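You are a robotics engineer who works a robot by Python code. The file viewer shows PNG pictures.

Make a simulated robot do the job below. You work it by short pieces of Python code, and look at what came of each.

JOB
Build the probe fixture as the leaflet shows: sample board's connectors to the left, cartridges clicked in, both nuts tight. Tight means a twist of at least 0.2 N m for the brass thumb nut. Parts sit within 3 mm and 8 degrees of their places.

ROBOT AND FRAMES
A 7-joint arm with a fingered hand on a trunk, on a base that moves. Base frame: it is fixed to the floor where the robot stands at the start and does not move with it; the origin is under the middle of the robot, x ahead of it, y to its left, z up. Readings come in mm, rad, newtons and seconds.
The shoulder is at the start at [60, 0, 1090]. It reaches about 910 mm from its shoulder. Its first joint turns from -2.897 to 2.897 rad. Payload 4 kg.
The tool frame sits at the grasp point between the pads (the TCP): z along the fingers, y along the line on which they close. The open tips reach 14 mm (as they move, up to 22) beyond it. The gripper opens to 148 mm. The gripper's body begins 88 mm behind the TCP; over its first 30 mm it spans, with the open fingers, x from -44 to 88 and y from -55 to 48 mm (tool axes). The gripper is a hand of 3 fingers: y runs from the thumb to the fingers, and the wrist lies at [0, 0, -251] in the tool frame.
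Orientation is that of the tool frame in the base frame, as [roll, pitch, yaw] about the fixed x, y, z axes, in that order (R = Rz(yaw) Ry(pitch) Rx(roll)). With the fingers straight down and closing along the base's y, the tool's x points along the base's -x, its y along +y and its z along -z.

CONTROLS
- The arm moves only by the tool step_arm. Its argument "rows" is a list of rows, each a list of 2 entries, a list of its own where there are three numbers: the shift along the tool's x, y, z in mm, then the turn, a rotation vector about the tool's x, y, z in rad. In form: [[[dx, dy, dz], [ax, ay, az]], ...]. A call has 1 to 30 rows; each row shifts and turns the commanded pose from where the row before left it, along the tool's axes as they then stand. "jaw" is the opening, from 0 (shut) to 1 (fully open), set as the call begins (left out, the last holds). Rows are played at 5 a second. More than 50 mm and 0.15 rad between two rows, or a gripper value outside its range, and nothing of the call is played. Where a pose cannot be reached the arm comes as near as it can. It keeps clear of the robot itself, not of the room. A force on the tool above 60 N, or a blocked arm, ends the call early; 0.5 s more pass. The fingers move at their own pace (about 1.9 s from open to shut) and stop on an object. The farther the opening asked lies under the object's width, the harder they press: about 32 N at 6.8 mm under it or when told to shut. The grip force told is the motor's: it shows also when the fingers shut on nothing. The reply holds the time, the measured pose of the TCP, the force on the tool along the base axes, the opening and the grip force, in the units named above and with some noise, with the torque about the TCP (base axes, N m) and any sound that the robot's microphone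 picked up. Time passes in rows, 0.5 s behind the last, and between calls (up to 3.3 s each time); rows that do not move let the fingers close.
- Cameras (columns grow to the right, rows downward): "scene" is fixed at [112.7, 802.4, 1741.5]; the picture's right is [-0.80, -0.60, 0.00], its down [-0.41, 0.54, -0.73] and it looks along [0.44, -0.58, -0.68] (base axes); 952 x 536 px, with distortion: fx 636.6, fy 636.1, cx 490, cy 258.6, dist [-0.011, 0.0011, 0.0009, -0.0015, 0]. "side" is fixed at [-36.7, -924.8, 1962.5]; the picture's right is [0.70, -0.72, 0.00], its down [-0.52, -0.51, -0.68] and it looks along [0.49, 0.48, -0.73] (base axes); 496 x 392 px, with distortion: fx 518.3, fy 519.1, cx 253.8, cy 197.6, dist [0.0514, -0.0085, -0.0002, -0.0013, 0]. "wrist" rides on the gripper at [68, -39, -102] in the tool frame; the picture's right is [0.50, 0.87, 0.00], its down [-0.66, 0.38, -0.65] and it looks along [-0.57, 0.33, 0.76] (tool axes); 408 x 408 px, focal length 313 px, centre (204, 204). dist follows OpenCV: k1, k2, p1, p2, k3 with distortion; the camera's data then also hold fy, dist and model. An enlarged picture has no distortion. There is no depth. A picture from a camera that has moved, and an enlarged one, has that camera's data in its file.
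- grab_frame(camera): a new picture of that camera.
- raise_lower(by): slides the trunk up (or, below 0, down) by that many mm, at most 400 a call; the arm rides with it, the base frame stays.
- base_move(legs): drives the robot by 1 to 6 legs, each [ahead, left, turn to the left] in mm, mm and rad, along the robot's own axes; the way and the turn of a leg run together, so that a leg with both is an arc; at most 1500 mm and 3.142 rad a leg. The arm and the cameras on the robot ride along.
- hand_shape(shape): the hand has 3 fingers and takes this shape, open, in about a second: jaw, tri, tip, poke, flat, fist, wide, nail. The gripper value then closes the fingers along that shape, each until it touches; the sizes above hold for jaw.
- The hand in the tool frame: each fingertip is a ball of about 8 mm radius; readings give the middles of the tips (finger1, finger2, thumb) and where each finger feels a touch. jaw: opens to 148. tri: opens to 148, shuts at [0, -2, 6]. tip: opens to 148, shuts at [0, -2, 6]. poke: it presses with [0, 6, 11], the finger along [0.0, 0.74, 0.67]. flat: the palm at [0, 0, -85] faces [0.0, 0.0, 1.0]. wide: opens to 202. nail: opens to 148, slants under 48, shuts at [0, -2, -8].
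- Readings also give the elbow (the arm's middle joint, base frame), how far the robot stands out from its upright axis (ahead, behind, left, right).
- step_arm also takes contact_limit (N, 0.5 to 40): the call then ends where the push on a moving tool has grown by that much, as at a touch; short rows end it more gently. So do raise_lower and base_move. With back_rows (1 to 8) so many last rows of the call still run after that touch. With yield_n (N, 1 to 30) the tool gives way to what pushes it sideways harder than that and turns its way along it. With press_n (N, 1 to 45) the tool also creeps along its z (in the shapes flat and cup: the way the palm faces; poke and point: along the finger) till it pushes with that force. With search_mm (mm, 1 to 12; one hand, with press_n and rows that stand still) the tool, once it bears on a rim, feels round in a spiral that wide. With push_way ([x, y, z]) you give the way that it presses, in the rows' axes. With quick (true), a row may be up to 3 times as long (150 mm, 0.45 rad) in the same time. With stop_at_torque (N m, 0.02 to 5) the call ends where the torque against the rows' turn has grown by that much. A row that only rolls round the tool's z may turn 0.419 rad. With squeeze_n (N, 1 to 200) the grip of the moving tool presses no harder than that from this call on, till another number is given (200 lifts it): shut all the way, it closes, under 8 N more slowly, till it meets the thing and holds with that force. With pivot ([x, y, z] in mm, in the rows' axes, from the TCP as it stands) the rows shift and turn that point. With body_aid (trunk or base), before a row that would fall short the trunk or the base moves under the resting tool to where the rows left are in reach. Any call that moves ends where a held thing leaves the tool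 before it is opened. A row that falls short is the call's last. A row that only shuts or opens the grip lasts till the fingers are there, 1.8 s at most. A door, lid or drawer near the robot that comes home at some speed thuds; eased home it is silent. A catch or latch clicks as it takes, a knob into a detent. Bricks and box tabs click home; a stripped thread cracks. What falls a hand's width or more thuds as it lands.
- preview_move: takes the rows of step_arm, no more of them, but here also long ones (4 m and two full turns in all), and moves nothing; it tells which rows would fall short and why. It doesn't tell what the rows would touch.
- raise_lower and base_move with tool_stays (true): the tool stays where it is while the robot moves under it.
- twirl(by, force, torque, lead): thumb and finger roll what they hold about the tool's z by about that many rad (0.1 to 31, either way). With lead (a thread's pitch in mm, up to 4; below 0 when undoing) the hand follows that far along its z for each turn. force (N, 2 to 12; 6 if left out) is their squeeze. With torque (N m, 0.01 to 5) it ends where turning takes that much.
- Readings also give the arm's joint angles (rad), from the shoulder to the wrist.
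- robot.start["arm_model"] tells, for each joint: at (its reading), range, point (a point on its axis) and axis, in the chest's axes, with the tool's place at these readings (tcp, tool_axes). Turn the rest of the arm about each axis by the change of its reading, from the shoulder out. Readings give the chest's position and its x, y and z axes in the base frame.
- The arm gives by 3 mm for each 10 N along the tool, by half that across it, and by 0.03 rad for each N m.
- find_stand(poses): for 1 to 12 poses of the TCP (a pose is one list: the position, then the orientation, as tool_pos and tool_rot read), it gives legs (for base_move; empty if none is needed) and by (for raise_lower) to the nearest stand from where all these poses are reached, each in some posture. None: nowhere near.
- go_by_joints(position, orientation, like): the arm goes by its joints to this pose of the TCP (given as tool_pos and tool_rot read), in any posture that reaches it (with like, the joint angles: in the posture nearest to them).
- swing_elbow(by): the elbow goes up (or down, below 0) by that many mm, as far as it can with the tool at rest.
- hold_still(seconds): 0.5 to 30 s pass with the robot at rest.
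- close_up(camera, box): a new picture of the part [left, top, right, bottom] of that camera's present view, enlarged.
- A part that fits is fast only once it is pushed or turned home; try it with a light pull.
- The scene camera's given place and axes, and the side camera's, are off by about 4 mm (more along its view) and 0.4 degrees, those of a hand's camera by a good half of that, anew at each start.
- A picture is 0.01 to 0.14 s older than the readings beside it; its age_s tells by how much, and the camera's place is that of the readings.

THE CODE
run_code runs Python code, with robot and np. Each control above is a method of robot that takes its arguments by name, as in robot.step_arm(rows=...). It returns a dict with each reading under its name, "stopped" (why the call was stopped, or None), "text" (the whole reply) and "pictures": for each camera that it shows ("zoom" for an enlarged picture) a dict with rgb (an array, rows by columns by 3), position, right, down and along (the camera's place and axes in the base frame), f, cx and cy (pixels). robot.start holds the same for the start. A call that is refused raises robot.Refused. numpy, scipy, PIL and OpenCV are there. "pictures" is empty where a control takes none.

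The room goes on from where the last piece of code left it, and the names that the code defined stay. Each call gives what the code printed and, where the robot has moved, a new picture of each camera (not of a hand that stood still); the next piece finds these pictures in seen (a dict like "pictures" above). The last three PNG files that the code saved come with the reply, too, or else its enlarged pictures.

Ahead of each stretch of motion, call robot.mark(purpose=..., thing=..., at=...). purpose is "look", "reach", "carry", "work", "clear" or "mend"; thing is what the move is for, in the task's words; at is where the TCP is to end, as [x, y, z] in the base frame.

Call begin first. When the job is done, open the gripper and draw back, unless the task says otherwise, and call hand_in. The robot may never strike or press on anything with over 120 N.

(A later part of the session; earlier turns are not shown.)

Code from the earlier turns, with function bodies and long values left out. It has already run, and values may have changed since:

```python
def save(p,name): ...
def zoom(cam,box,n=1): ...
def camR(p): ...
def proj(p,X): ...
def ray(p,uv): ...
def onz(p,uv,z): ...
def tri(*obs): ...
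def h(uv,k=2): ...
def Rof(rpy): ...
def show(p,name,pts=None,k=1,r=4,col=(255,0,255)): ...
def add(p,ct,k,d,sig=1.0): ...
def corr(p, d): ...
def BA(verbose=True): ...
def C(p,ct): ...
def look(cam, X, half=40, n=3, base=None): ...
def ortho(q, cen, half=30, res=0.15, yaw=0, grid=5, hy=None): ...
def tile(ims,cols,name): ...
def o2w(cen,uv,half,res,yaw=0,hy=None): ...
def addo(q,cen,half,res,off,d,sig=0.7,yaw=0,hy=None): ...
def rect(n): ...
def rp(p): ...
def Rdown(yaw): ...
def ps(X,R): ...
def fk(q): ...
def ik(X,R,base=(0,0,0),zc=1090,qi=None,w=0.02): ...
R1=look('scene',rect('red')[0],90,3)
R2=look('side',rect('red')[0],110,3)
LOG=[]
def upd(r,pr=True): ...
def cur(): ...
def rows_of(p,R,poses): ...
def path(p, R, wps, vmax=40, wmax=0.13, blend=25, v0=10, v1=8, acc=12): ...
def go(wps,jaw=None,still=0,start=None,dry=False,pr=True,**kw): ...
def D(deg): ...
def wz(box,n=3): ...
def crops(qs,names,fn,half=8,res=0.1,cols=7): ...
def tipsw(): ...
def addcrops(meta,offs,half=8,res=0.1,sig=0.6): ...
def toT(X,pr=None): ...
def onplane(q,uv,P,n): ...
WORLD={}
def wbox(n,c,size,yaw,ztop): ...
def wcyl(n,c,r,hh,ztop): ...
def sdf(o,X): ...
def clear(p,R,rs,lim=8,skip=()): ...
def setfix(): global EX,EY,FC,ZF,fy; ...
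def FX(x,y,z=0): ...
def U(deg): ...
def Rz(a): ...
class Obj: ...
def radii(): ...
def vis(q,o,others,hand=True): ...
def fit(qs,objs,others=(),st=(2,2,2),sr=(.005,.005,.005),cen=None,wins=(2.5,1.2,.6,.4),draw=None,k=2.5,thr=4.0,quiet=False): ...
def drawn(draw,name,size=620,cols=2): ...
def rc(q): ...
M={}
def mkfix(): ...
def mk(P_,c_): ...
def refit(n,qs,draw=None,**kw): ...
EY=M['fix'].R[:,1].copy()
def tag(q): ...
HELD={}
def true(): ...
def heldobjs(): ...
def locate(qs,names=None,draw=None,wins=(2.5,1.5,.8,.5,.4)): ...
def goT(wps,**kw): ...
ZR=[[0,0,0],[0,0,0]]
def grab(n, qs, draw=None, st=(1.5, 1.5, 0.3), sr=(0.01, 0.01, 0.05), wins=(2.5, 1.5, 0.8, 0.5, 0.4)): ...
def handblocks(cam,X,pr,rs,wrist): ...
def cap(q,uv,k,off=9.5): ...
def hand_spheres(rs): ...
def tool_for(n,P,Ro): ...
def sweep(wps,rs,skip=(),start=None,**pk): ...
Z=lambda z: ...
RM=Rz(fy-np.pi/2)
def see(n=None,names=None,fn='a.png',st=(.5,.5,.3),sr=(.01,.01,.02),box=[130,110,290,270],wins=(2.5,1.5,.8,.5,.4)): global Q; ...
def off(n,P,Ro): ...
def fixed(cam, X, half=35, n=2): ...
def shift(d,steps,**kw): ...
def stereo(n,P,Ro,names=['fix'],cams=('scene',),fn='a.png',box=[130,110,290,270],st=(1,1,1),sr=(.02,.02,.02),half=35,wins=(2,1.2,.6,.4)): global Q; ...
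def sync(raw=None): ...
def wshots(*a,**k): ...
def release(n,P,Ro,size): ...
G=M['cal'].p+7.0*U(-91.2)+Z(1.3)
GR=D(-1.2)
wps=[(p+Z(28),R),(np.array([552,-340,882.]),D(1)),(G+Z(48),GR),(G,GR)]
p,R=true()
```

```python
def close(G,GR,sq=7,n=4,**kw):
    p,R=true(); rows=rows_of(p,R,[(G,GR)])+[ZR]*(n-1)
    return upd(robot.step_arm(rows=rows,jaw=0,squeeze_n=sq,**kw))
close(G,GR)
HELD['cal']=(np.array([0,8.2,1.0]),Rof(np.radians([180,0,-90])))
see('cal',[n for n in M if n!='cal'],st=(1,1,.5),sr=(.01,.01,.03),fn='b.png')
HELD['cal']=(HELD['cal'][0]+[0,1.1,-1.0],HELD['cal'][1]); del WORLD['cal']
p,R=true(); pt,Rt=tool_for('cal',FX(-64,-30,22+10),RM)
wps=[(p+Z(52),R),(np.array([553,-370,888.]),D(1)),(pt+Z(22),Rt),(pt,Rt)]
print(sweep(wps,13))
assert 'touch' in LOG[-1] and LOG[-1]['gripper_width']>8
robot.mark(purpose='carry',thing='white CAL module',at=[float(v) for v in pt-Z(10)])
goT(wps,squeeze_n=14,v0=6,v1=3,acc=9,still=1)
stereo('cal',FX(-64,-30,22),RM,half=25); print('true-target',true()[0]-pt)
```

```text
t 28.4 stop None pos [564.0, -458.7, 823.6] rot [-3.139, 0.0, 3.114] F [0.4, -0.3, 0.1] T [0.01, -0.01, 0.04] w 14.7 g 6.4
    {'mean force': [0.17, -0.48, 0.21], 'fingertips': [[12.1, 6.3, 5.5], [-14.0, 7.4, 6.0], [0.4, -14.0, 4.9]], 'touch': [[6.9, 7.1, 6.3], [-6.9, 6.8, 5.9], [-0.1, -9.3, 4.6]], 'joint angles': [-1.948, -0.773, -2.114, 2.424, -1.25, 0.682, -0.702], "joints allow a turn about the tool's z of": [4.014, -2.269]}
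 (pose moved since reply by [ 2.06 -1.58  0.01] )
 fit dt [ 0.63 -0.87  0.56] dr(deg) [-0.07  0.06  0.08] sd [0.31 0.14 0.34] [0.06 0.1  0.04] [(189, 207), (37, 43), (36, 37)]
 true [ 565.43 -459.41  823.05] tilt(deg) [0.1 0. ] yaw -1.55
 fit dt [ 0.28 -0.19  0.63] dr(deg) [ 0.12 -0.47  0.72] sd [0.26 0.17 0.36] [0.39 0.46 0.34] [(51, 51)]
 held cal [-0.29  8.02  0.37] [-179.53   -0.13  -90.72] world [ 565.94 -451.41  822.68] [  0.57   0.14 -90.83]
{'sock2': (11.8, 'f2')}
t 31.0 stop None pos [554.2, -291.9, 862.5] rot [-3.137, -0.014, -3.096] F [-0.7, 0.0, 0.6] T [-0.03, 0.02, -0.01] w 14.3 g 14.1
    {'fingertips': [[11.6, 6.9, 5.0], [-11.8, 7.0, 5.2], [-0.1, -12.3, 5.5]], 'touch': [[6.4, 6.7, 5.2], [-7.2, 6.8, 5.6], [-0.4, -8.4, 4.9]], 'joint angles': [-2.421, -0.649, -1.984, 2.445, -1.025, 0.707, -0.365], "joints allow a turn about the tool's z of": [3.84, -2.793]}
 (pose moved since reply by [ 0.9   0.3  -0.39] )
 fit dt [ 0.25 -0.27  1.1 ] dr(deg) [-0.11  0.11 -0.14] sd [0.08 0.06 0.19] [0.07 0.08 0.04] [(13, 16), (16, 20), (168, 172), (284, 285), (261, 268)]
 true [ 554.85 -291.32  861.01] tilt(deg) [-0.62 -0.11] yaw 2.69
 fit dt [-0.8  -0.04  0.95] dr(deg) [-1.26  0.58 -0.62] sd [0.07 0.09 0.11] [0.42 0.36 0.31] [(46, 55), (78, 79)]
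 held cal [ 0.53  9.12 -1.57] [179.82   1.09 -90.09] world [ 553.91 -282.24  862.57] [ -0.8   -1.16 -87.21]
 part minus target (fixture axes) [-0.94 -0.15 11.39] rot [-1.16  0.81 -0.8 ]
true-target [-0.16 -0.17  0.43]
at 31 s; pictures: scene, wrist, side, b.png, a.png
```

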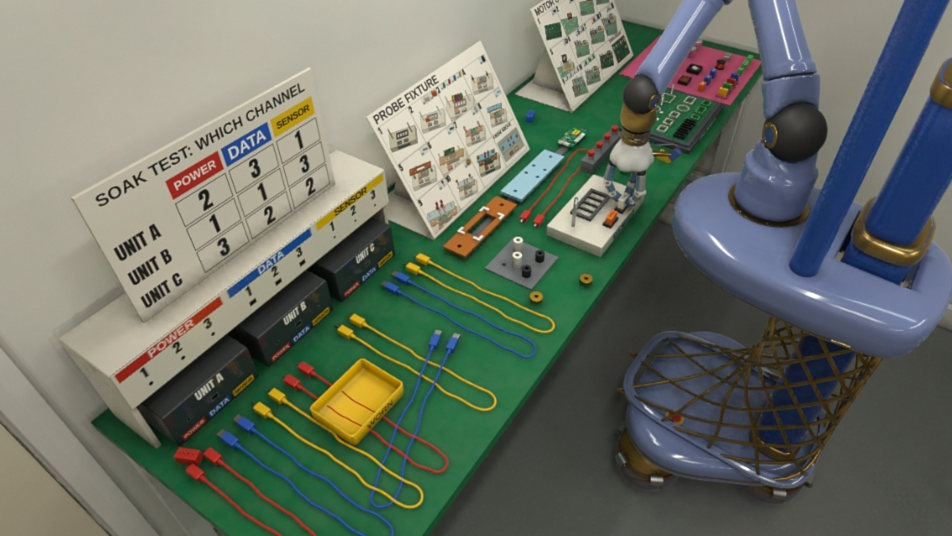

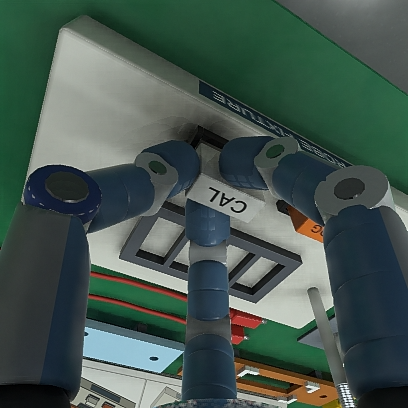

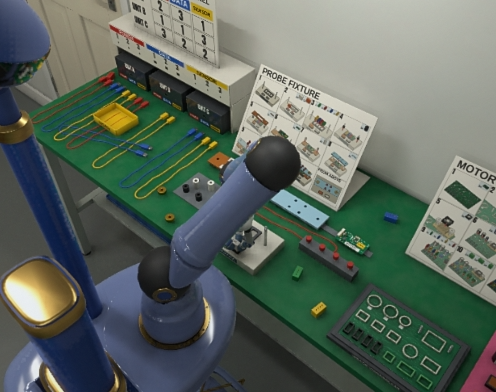

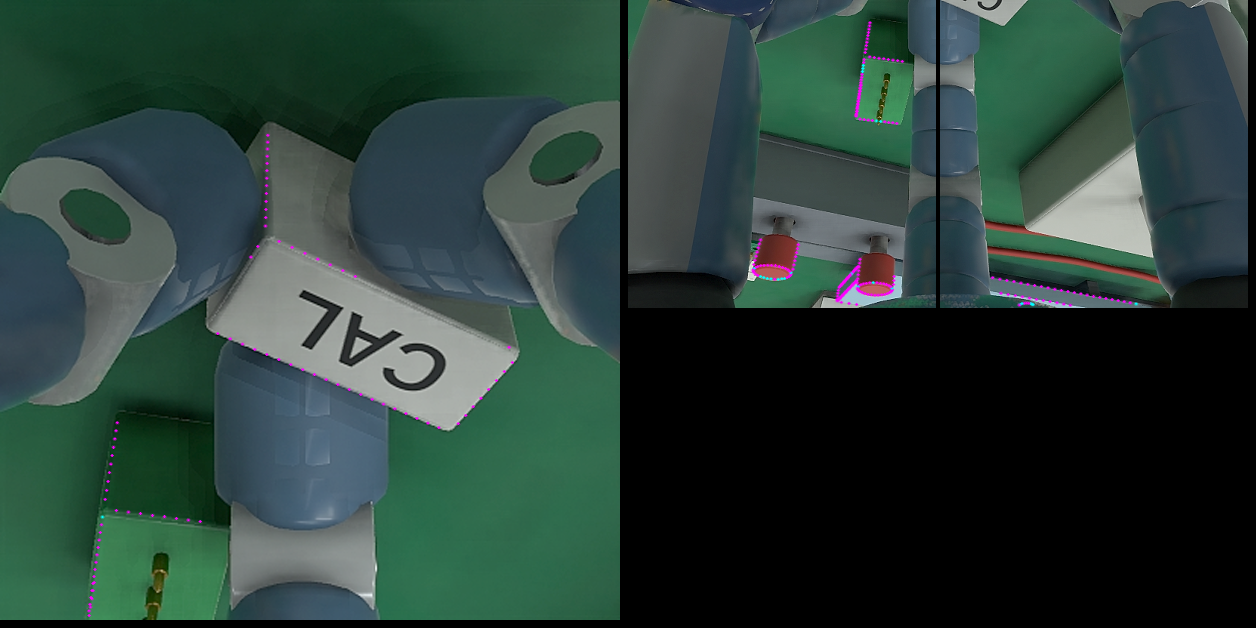

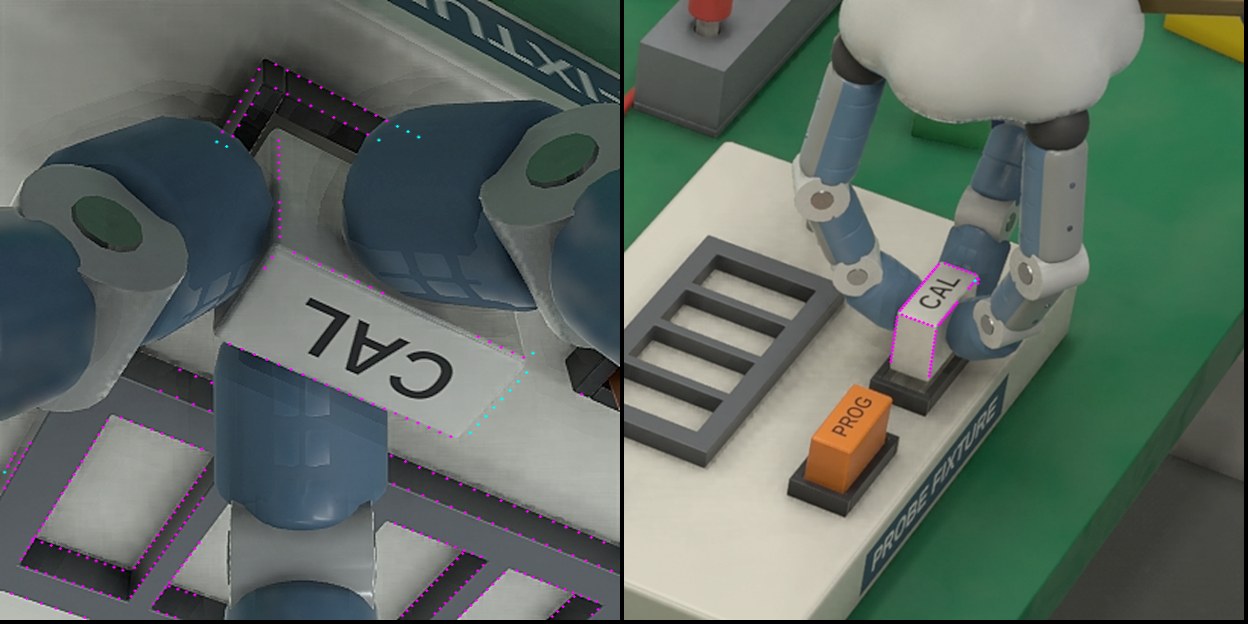

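```python
fit.__defaults__=tuple(2.0 if (isinstance(v,float) and v==4.0) else v for v in fit.__defaults__)
HELD['cal']=(np.array([0.2,8.7,-1.2]),Rof(np.radians([180,0,-90.5])))
stereo('cal',FX(-64,-30,22),RM,half=25,sr=(.01,.01,.02),wins=(1,.6,.4,.3))
dr={}; q=look('scene',M['prog'].p,25); Rd,t=fit([q],[M['prog']],[],st=(.2,.2,2),sr=(.01,.01,.01),wins=(1.2,.6,.4)); print(Rd@M['prog'].p+t-FX(-64,30))
```

```text
fit dt [ 0.25 -0.27  1.1 ] dr(deg) [-0.11  0.11 -0.14] sd [0.08 0.06 0.19] [0.07 0.08 0.04] [(14, 16), (16, 20), (171, 172), (284, 285), (261, 268)]
 true [ 554.85 -291.32  861.01] tilt(deg) [-0.62 -0.11] yaw 2.69
 fit dt [-0.08 -0.13  0.02] dr(deg) [-0.79 -0.05 -0.14] sd [0.07 0.08 0.1 ] [0.32 0.32 0.26] [(55, 57), (76, 78)]
 held cal [ 0.29  8.57 -1.22] [-179.99    0.79  -90.35] world [ 554.17 -282.77  862.22] [ -0.62  -0.87 -86.96]
 part minus target (fixture axes) [-0.72 -0.7  11.03] rot [-0.87  0.62 -0.54]
 fit dt [-0.25 -0.1  -0.03] dr(deg) [-0.44 -0.36  0.68] sd [0.1  0.19 0.22] [0.42 0.43 0.29] [(89, 95)]
[-0.25 -0.1  22.57]
at 31 s; pictures: a.png
```

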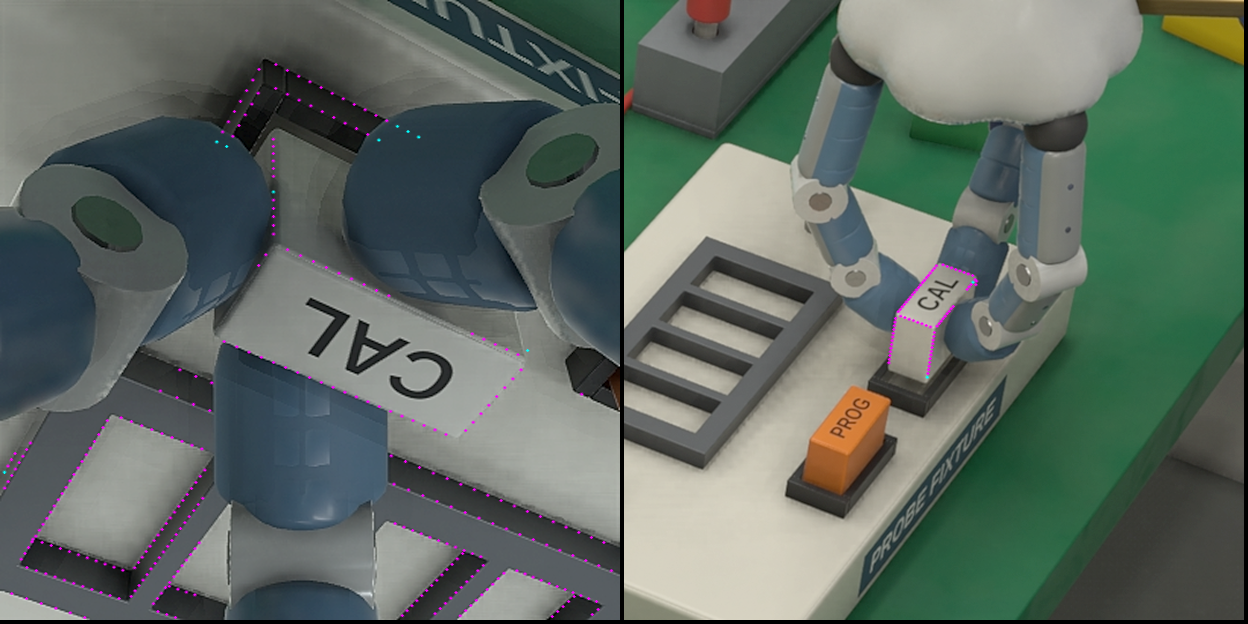

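```python
pt,Rt=tool_for('cal',FX(-64,-30,22+7.5),RM)
goT([(pt,Rt)],vmax=2,v0=2,v1=2)
robot.mark(purpose='work',thing='white CAL module',at=[float(v) for v in pt-Z(7)])
r=upd(robot.step_arm(rows=[ZR]*7,press_n=12))
stereo('cal',FX(-64,-30,22),RM,half=25,sr=(.02,.02,.02),wins=(1.5,1,.6,.4))
```

```text
t 31.7 stop None pos [555.6, -290.2, 859.0] rot [3.135, -0.004, -3.078] F [0.4, -2.2, 0.7] T [0.03, 0.0, 0.01] w 14.0 g 13.8
    {'fingertips': [[12.2, 6.2, 5.1], [-11.5, 7.3, 5.4], [0.4, -12.3, 4.1]], 'touch': [[7.0, 6.1, 5.0], [-6.9, 6.8, 5.5], [-0.4, -7.6, 5.0]], 'joint angles': [-2.423, -0.658, -1.998, 2.45, -1.052, 0.684, -0.367], "joints allow a turn about the tool's z of": [2.443, -2.793]}
t 33.4 stop None pos [556.5, -291.0, 852.3] rot [3.135, -0.002, -3.078] F [0.2, -5.6, 10.2] T [0.03, 0.02, 0.01] w 14.7 g 13.9
    {'mean force': [0.41, -4.11, 7.06], 'fingertips': [[11.8, 5.6, 5.0], [-10.4, 6.1, 5.5], [0.5, -12.2, 4.8]], 'touch': [[7.5, 5.0, 5.0], [-6.2, 5.9, 4.5], [0.3, -7.4, 3.7]], 'joint angles': [-2.44, -0.668, -2.021, 2.452, -1.079, 0.675, -0.347], "joints allow a turn about the tool's z of": [2.269, -2.793]}
 (pose moved since reply by [-1.75 -1.51  0.92] )
 fit dt [-1.52 -0.94  0.93] dr(deg) [-0.24  0.16 -0.15] sd [0.09 0.05 0.17] [0.06 0.08 0.04] [(8, 8), (12, 12), (193, 194), (293, 293), (200, 201)]
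 true [ 556.27 -291.56  852.3 ] tilt(deg) [-0.    0.65] yaw 3.73
 fit dt [-0.4   0.16  1.73] dr(deg) [1.3  0.38 0.42] sd [0.07 0.08 0.09] [0.36 0.37 0.27] [(53, 54), (74, 75)]
 held cal [ 0.68  8.77 -2.95] [179.72  -0.52 -90.77] world [ 555.02 -282.89  855.34] [ -0.23   1.17 -85.5 ]
 part minus target (fixture axes) [ 0.12 -0.87  4.16] rot [1.17 0.24 0.92]
at 33 s; pictures: scene, wrist, side, a.png
```

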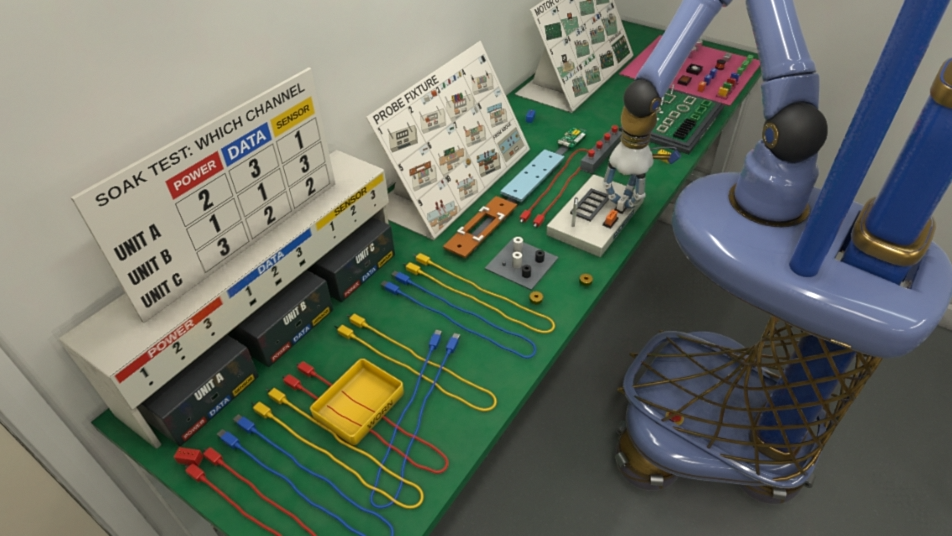

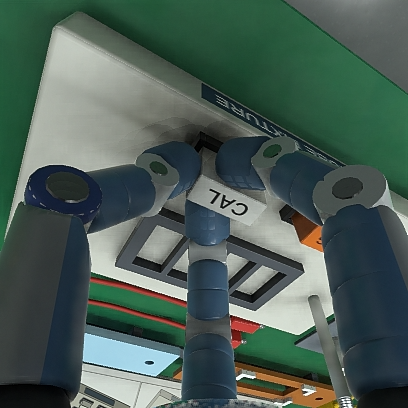

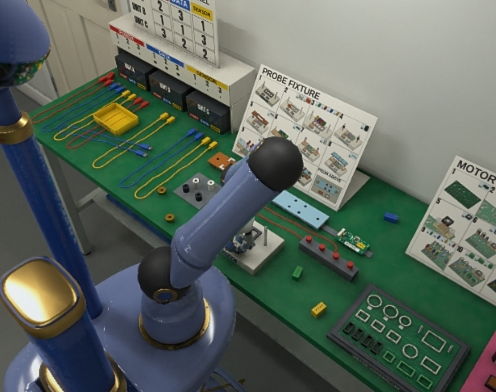

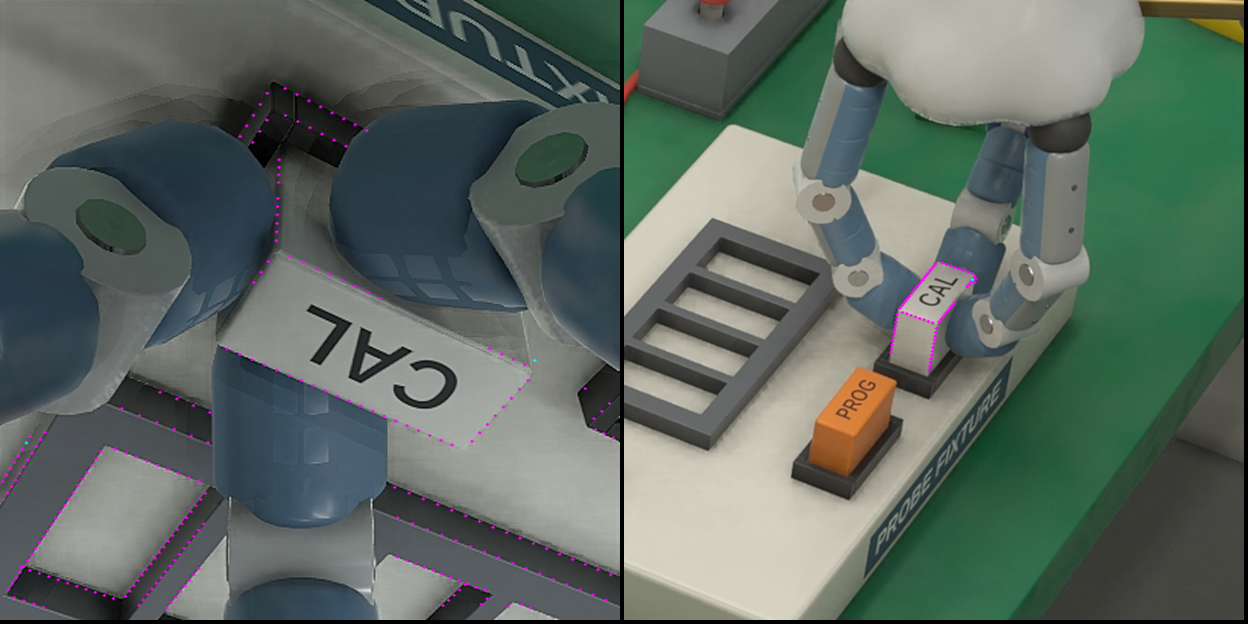

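```python
p,R=cur()
r=upd(robot.step_arm(rows=[[[float(v) for v in R.T@np.array([0,-.5,0])],[0,0,0]]]*2+[ZR]*5,press_n=14,squeeze_n=24))
stereo('cal',FX(-64,-30,22),RM,half=25,sr=(.02,.02,.02),wins=(2,1.5,1,.6,.4))
```

```text
t 35.1 stop None pos [554.5, -292.4, 850.8] rot [3.133, -0.004, -3.078] F [-1.7, -1.9, 10.9] T [0.06, 0.06, 0.02] w 14.7 g 24.1
    {'mean force': [-0.99, -3.07, 12.87], 'fingertips': [[11.2, 6.2, 5.1], [-10.4, 6.1, 5.5], [0.0, -10.8, 3.7]], 'touch': [[7.8, 6.3, 8.5], [-6.6, 5.4, 6.4], [0.1, -6.0, 3.5]], 'joint angles': [-2.443, -0.674, -2.03, 2.452, -1.087, 0.672, -0.346], "joints allow a turn about the tool's z of": [2.269, -2.793], 'heard': 'snap'}
 (pose moved since reply by [ 0.52  0.69 -0.33] )
 fit dt [-1.27  0.31  0.77] dr(deg) [-0.23  0.18 -0.14] sd [0.1  0.06 0.18] [0.06 0.08 0.04] [(6, 6), (8, 10), (200, 201), (287, 287), (175, 178)]
 true [ 556.3  -292.02  849.7 ] tilt(deg) [-0.04  0.78] yaw 3.75
 fit dt [-0.12  1.11  0.16] dr(deg) [-1.5  -0.17 -0.49] sd [0.07 0.08 0.09] [0.35 0.38 0.27] [(55, 56), (76, 77)]
 held cal [ 0.73  9.88 -3.09] [179.78   0.98 -90.27] world [ 554.92 -282.25  852.93] [ -0.2   -0.2  -85.98]
 part minus target (fixture axes) [ 0.07 -0.23  1.74] rot [-0.2   0.2   0.44]
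at 35 s; pictures: scene, wrist, side, a.png
```

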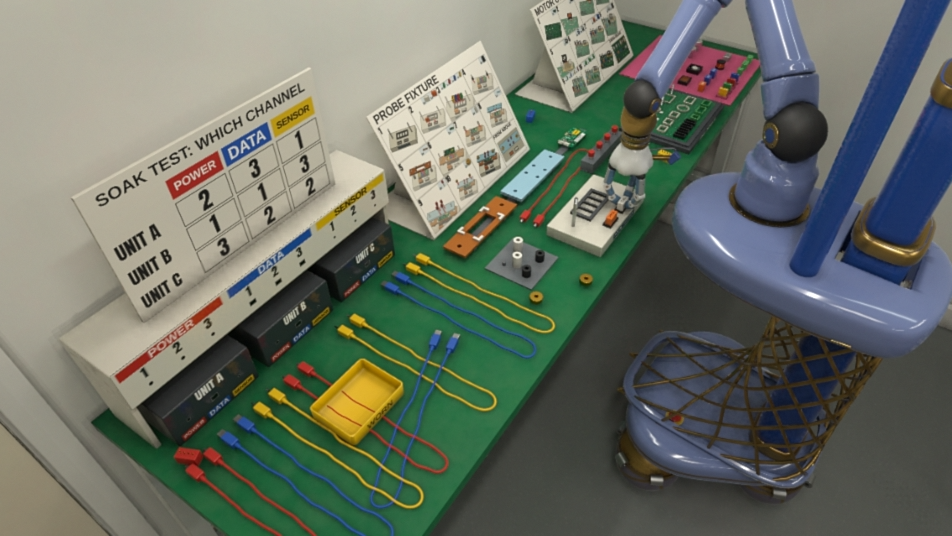

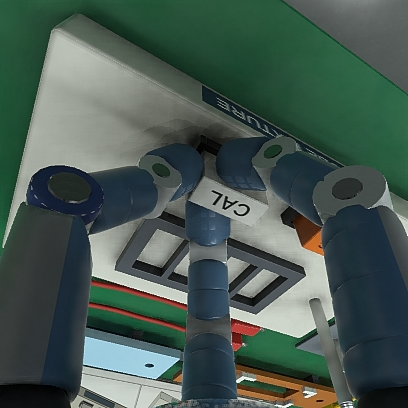

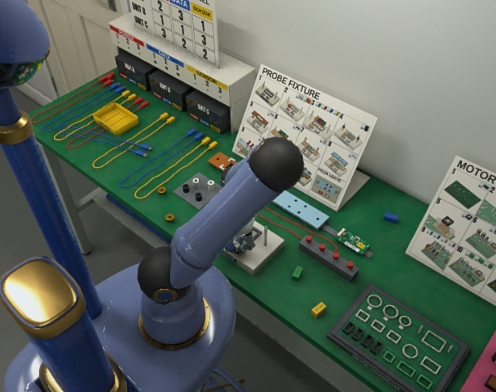

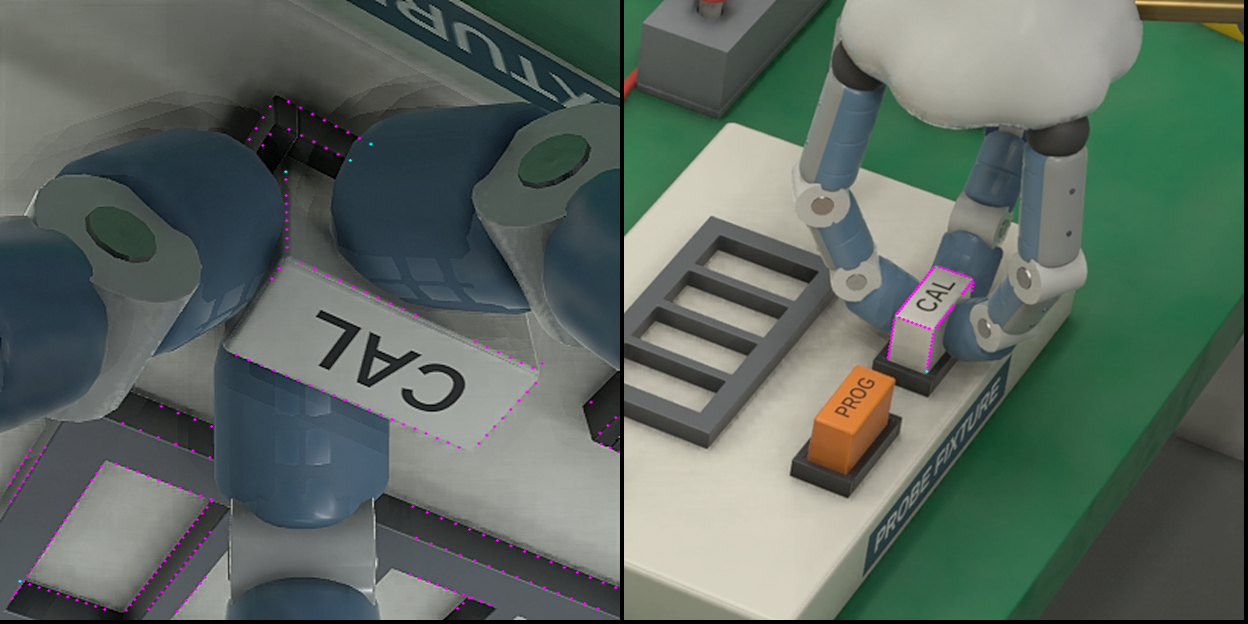

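```python
r=shift([0.1,-0.3,6.0],4,still=2)
stereo('cal',FX(-64,-30,22),RM,half=25,sr=(.02,.02,.02),wins=(2,1.5,1,.6,.4))
```

```text
t 36.4 stop None pos [555.0, -291.6, 850.1] rot [3.135, -0.006, -3.076] F [-0.3, -0.5, -4.6] T [0.0, -0.01, 0.04] w 14.3 g 24.5
    {'mean force': [-0.23, -0.54, -4.17], 'fingertips': [[11.2, 6.2, 5.1], [-10.4, 6.1, 5.5], [0.0, -10.8, 3.7]], 'touch': [[6.8, 6.8, 6.4], [-6.8, 7.6, 4.9], [-0.2, -6.6, 4.5]], 'joint angles': [-2.436, -0.668, -2.023, 2.454, -1.084, 0.674, -0.347], "joints allow a turn about the tool's z of": [2.443, -2.793]}
 (pose moved since reply by [ 1.07 -1.58  0.72] )
 fit dt [-0.11 -0.86 -0.07] dr(deg) [-0.2   0.08 -0.04] sd [0.1  0.05 0.18] [0.06 0.08 0.04] [(8, 8), (11, 12), (185, 186), (286, 286), (175, 176)]
 true [ 556.18 -292.32  850.89] tilt(deg) [-0.12  0.65] yaw 3.75
 fit dt [ 0.06  0.68 -0.8 ] dr(deg) [-0.9  -0.07 -0.22] sd [0.07 0.07 0.1 ] [0.34 0.37 0.27] [(59, 60), (77, 79)]
 held cal [ 0.63 10.54 -2.29] [179.79   1.88 -90.05] world [ 554.87 -281.87  853.3 ] [ -0.29  -1.22 -86.19]
 part minus target (fixture axes) [0.04 0.16 2.12] rot [-1.22  0.29  0.22]
at 36 s; pictures: scene, wrist, side, a.png
```

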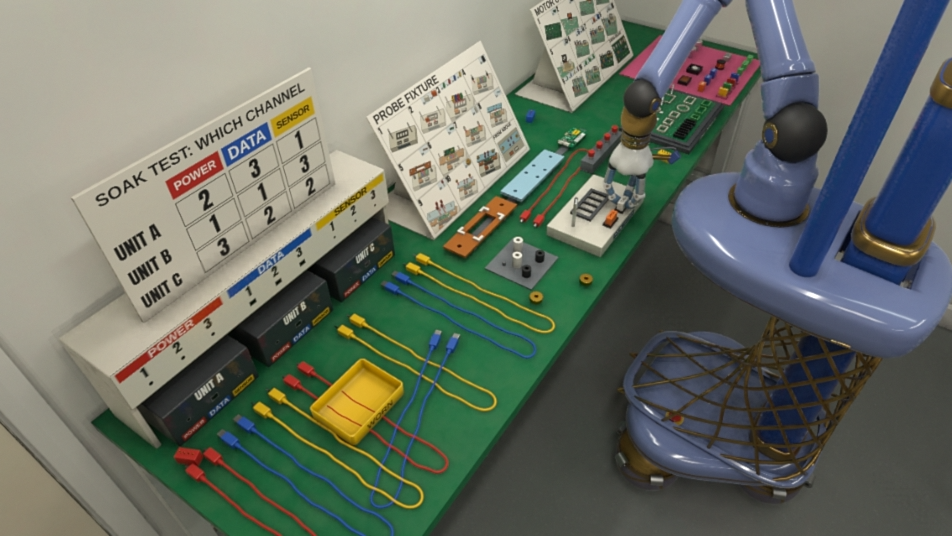

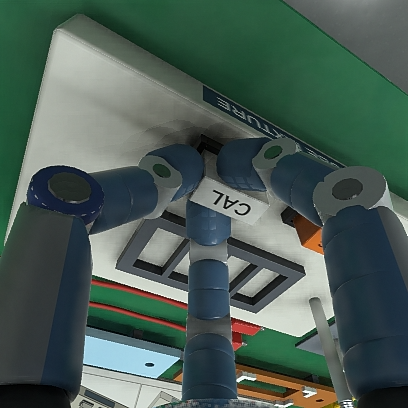

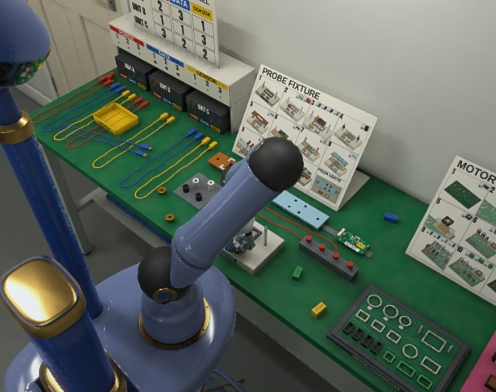

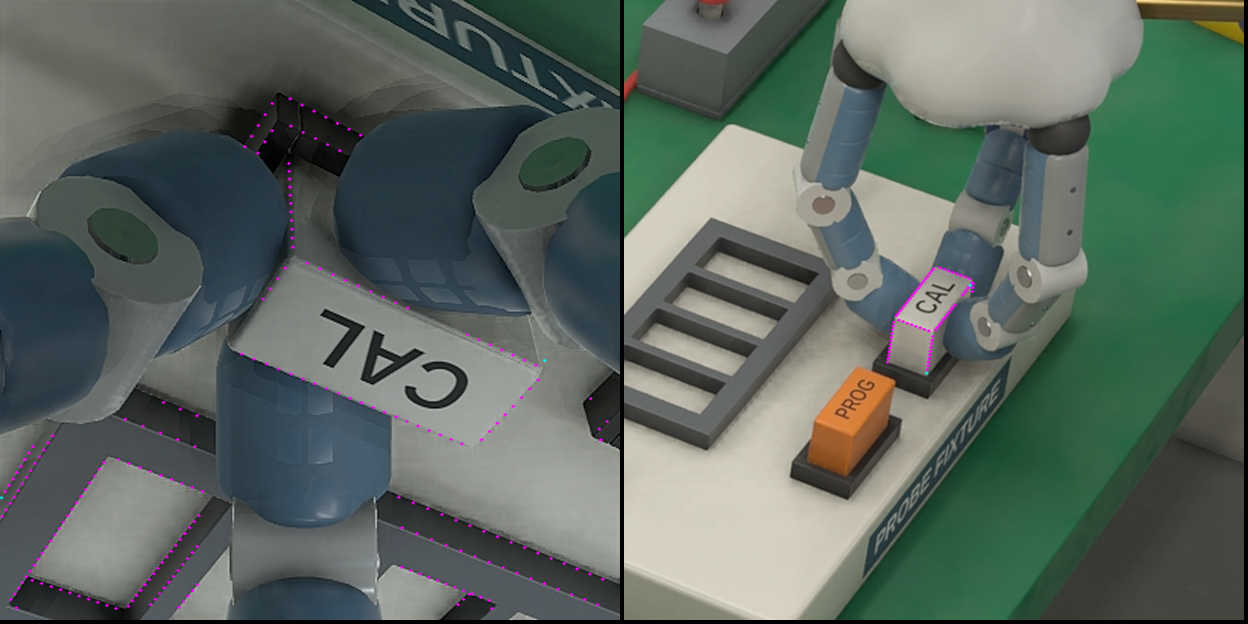

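```python
robot.mark(purpose='clear',thing='white CAL module',at=[556,-292,856])
r=shift([0,0,-1.0],1,still=2,jaw=0.185)
stereo('cal',FX(-64,-30,22),RM,half=25,sr=(.02,.02,.02),wins=(2,1.5,1,.6,.4))
```

```text
t 38.4 stop None pos [555.8, -291.7, 852.5] rot [3.135, -0.004, -3.079] F [0.1, 0.4, 0.1] T [0.02, -0.02, -0.01] w 27.4 g 0.3
    {'mean force': [-0.39, -0.07, 0.28], 'fingertips': [[19.3, 11.6, 5.6], [-19.5, 10.4, 5.6], [0.4, -21.2, 6.2]], 'joint angles': [-2.438, -0.67, -2.021, 2.45, -1.08, 0.677, -0.349], "joints allow a turn about the tool's z of": [2.443, -2.793]}
 (pose moved since reply by [ 1.21  0.39 -0.1 ] )
 fit dt [0.07 0.32 0.63] dr(deg) [-0.22  0.06 -0.04] sd [0.08 0.05 0.15] [0.06 0.07 0.03] [(16, 18), (20, 21), (216, 217), (312, 313), (250, 251)]
 true [ 556.94 -291.63  851.77] tilt(deg) [-0.1   0.59] yaw 3.67
 fit dt [-0.74 -0.67 -0.85] dr(deg) [ 0.05 -0.04  0.48] sd [0.06 0.06 0.09] [0.31 0.33 0.24] [(83, 87), (86, 87)]
 held cal [ 1.41  9.92 -1.44] [179.83   1.84 -90.54] world [ 554.9  -281.84  853.31] [ -0.23  -1.24 -85.79]
 part minus target (fixture axes) [0.07 0.19 2.13] rot [-1.24  0.22  0.62]
at 38 s; pictures: scene, wrist, side, a.png
```

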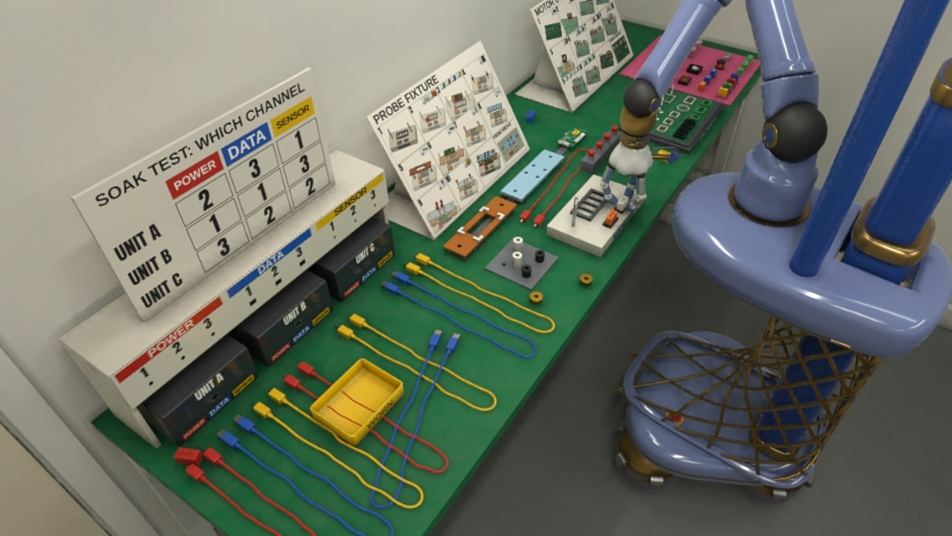

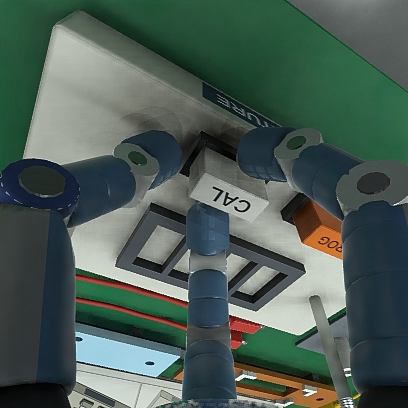

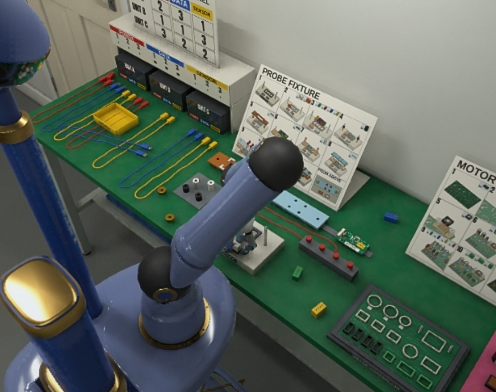

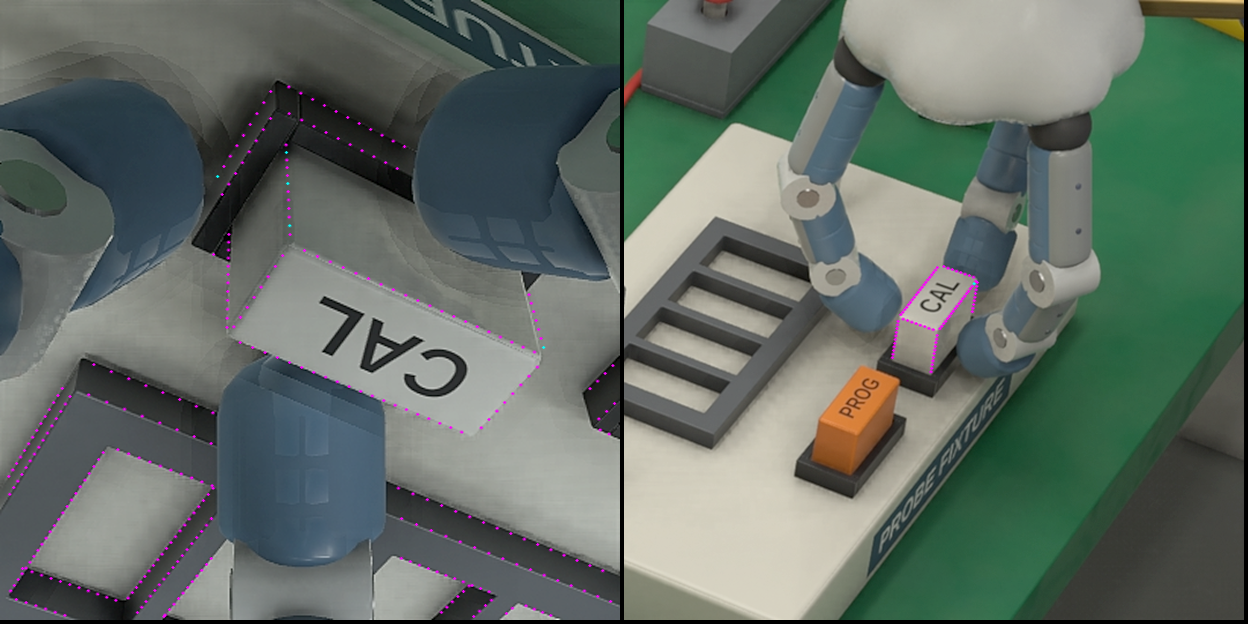

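```python
p,R=true(); top=p+R@HELD['cal'][0]; G=top-8.5*EY+Z(2.0); GR=D(3.8)
robot.mark(purpose='work',thing='white CAL module',at=[float(v) for v in G-Z(2)])
goT([(G,GR)],vmax=3,v0=3,v1=2)
r=upd(robot.step_arm(rows=[ZR]*3,jaw=0,squeeze_n=24))
r=upd(robot.step_arm(rows=[ZR]*6,press_n=17))
HELD['cal']=(np.array([0.4,9.5,0.3]),Rof(np.radians([180,0,-90])))
stereo('cal',FX(-64,-30,22),RM,half=25,sr=(.02,.02,.02),wins=(2,1.5,1,.6,.4))
```

```text
t 39.3 stop None pos [554.4, -291.2, 855.1] rot [3.14, 0.002, -3.079] F [-0.4, 0.0, -0.6] T [-0.01, -0.02, 0.02] w 27.4 g 0.0
    {'fingertips': [[19.3, 11.6, 5.6], [-19.5, 10.4, 5.6], [0.4, -21.2, 6.2]], 'joint angles': [-2.436, -0.656, -2.009, 2.457, -1.075, 0.679, -0.34], "joints allow a turn about the tool's z of": [3.84, -2.793]}
t 41.2 stop None pos [554.6, -291.4, 854.7] rot [3.14, 0.002, -3.079] F [0.0, -1.1, 0.0] T [-0.02, 0.01, -0.01] w 10.2 g 21.1
    {'mean force': [0.59, -0.57, 0.28], 'fingertips': [[11.8, 6.3, 5.9], [-12.5, 6.2, 6.0], [-0.2, -11.5, 4.6]], 'touch': [[6.0, 6.1, 6.2], [-6.1, 5.5, 6.1], [0.0, -6.7, 4.9]], 'joint angles': [-2.438, -0.656, -2.011, 2.457, -1.077, 0.679, -0.34], "joints allow a turn about the tool's z of": [3.84, -2.793]}
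t 42.7 stop None pos [554.5, -290.8, 851.5] rot [3.141, 0.005, -3.078] F [1.6, -3.4, 17.3] T [0.02, -0.05, 0.01] w 11.4 g 23.7
    {'mean force': [1.13, -3.85, 12.95], 'fingertips': [[11.0, 4.1, 5.0], [-12.5, 5.7, 5.4], [-0.5, -11.2, 4.4]], 'touch': [[7.3, 5.5, 5.4], [-7.6, 5.7, 5.1], [0.2, -6.8, 4.4]], 'joint angles': [-2.45, -0.661, -2.028, 2.461, -1.098, 0.67, -0.323], "joints allow a turn about the tool's z of": [3.665, -2.793]}
 (pose moved since reply by [-0.34 -1.44  1.19] )
 fit dt [-1.27 -0.57  1.67] dr(deg) [-0.21  0.13 -0.18] sd [0.1  0.06 0.18] [0.07 0.08 0.04] [(6, 7), (9, 10), (196, 197), (288, 289), (193, 195)]
 true [ 555.43 -291.66  851.02] tilt(deg) [0.49 0.3 ] yaw 3.79
 fit dt [0.36 0.07 1.01] dr(deg) [-1.    0.5  -0.28] sd [0.08 0.08 0.1 ] [0.37 0.51 0.29] [(41, 42), (63, 63)]
 held cal [ 0.03  9.55 -0.71] [179.44   0.97 -89.73] world [ 554.77 -282.14  851.77] [ -0.05  -0.7  -86.49]
 part minus target (fixture axes) [-0.07 -0.11  0.59] rot [-0.7   0.05 -0.07]
at 43 s; pictures: scene, wrist, side, a.png
```

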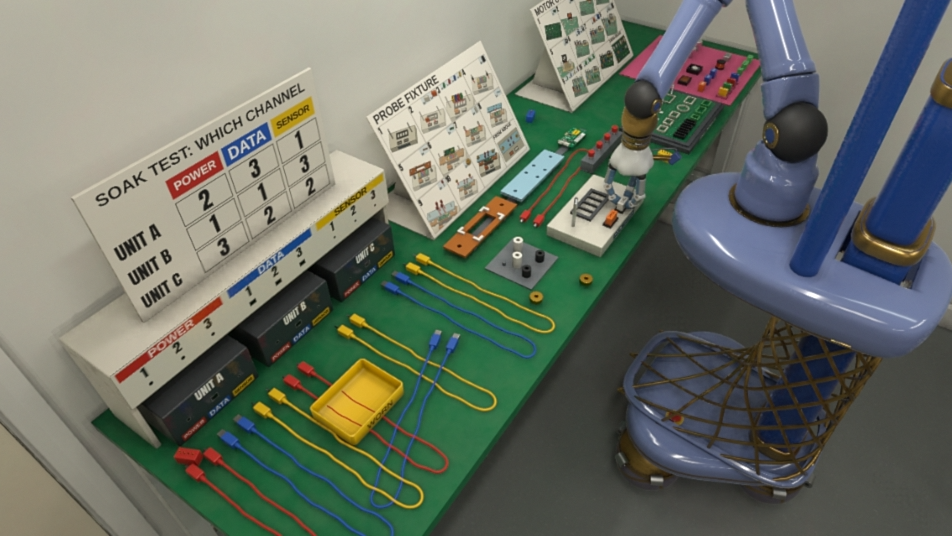

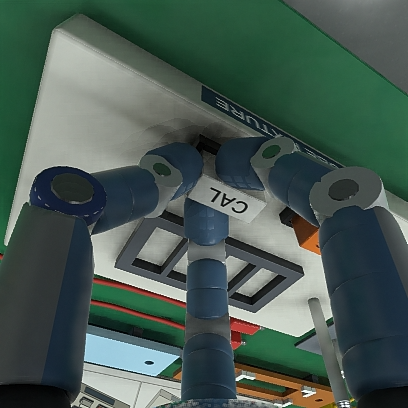

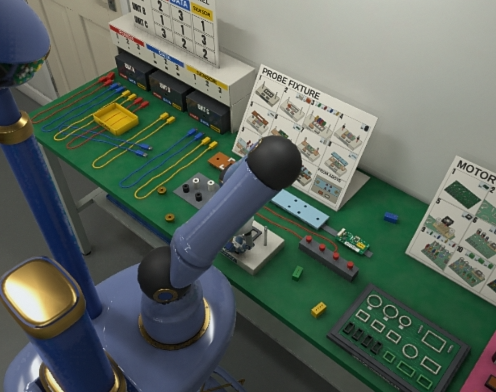

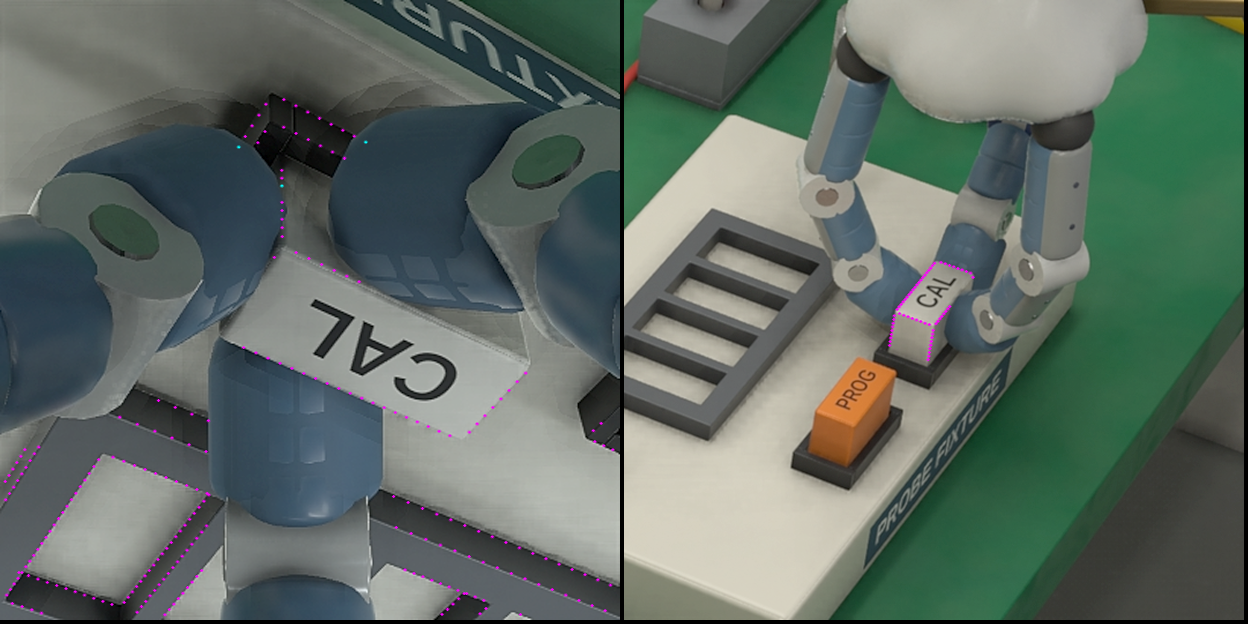

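```python
R1=rc(R1); R2=rc(R2)
pp={'box_top_FL':((345,75),(549,178)),'box_bot_FL':((437,226),(596,398)),'plugA_tl':((470,352),(421,407)),'plugA_tr':((511,322),(448,421)),'plugB_tl':((569,262),(493,446)),'plugB_tr':((608,234),(522,461)),'plugB_tip':((570,244),(530,457))}
for k,(a,b) in pp.items(): print(k,*tri((R1,a),(R2,h(b))))
print('leg',onz(R1,(314,239),800),onz(R1,(336,220),800))
print('box bottom',onz(R2,h((596,398)),800),onz(R2,h((938,590)),800))
R3=look('scene',[870,660,930],190,2); R4=look('side',[870,660,930],220,2)
show(R3,'a.png'); show(R4,'b.png',None,2)
tile([ortho(q,[817,673,811],60,0.2,0,5) for q in (R1,R2)],2,'c.png')
```

```text
box_top_FL [851.32 668.4  882.29] [0.32, 0.32]
box_bot_FL [851.93 669.37 799.79] [0.96, 0.96]
plugA_tl [799.39 689.05 811.9 ] [0.57, 0.57]
plugA_tr [800.   676.13 811.2 ] [0.54, 0.54]
plugB_tl [802.52 654.35 811.14] [0.08, 0.08]
plugB_tr [803.59 641.5  809.79] [1.27, 1.27]
plugB_tip [812.1  649.59 804.62] [0.02, 0.02]
leg [878.86 694.12 800.  ] [879.28 686.49 800.  ]
box bottom [850.56 668.25 800.  ] [862.57 502.05 800.  ]
at 43 s; pictures: a.png, b.png, c.png
```

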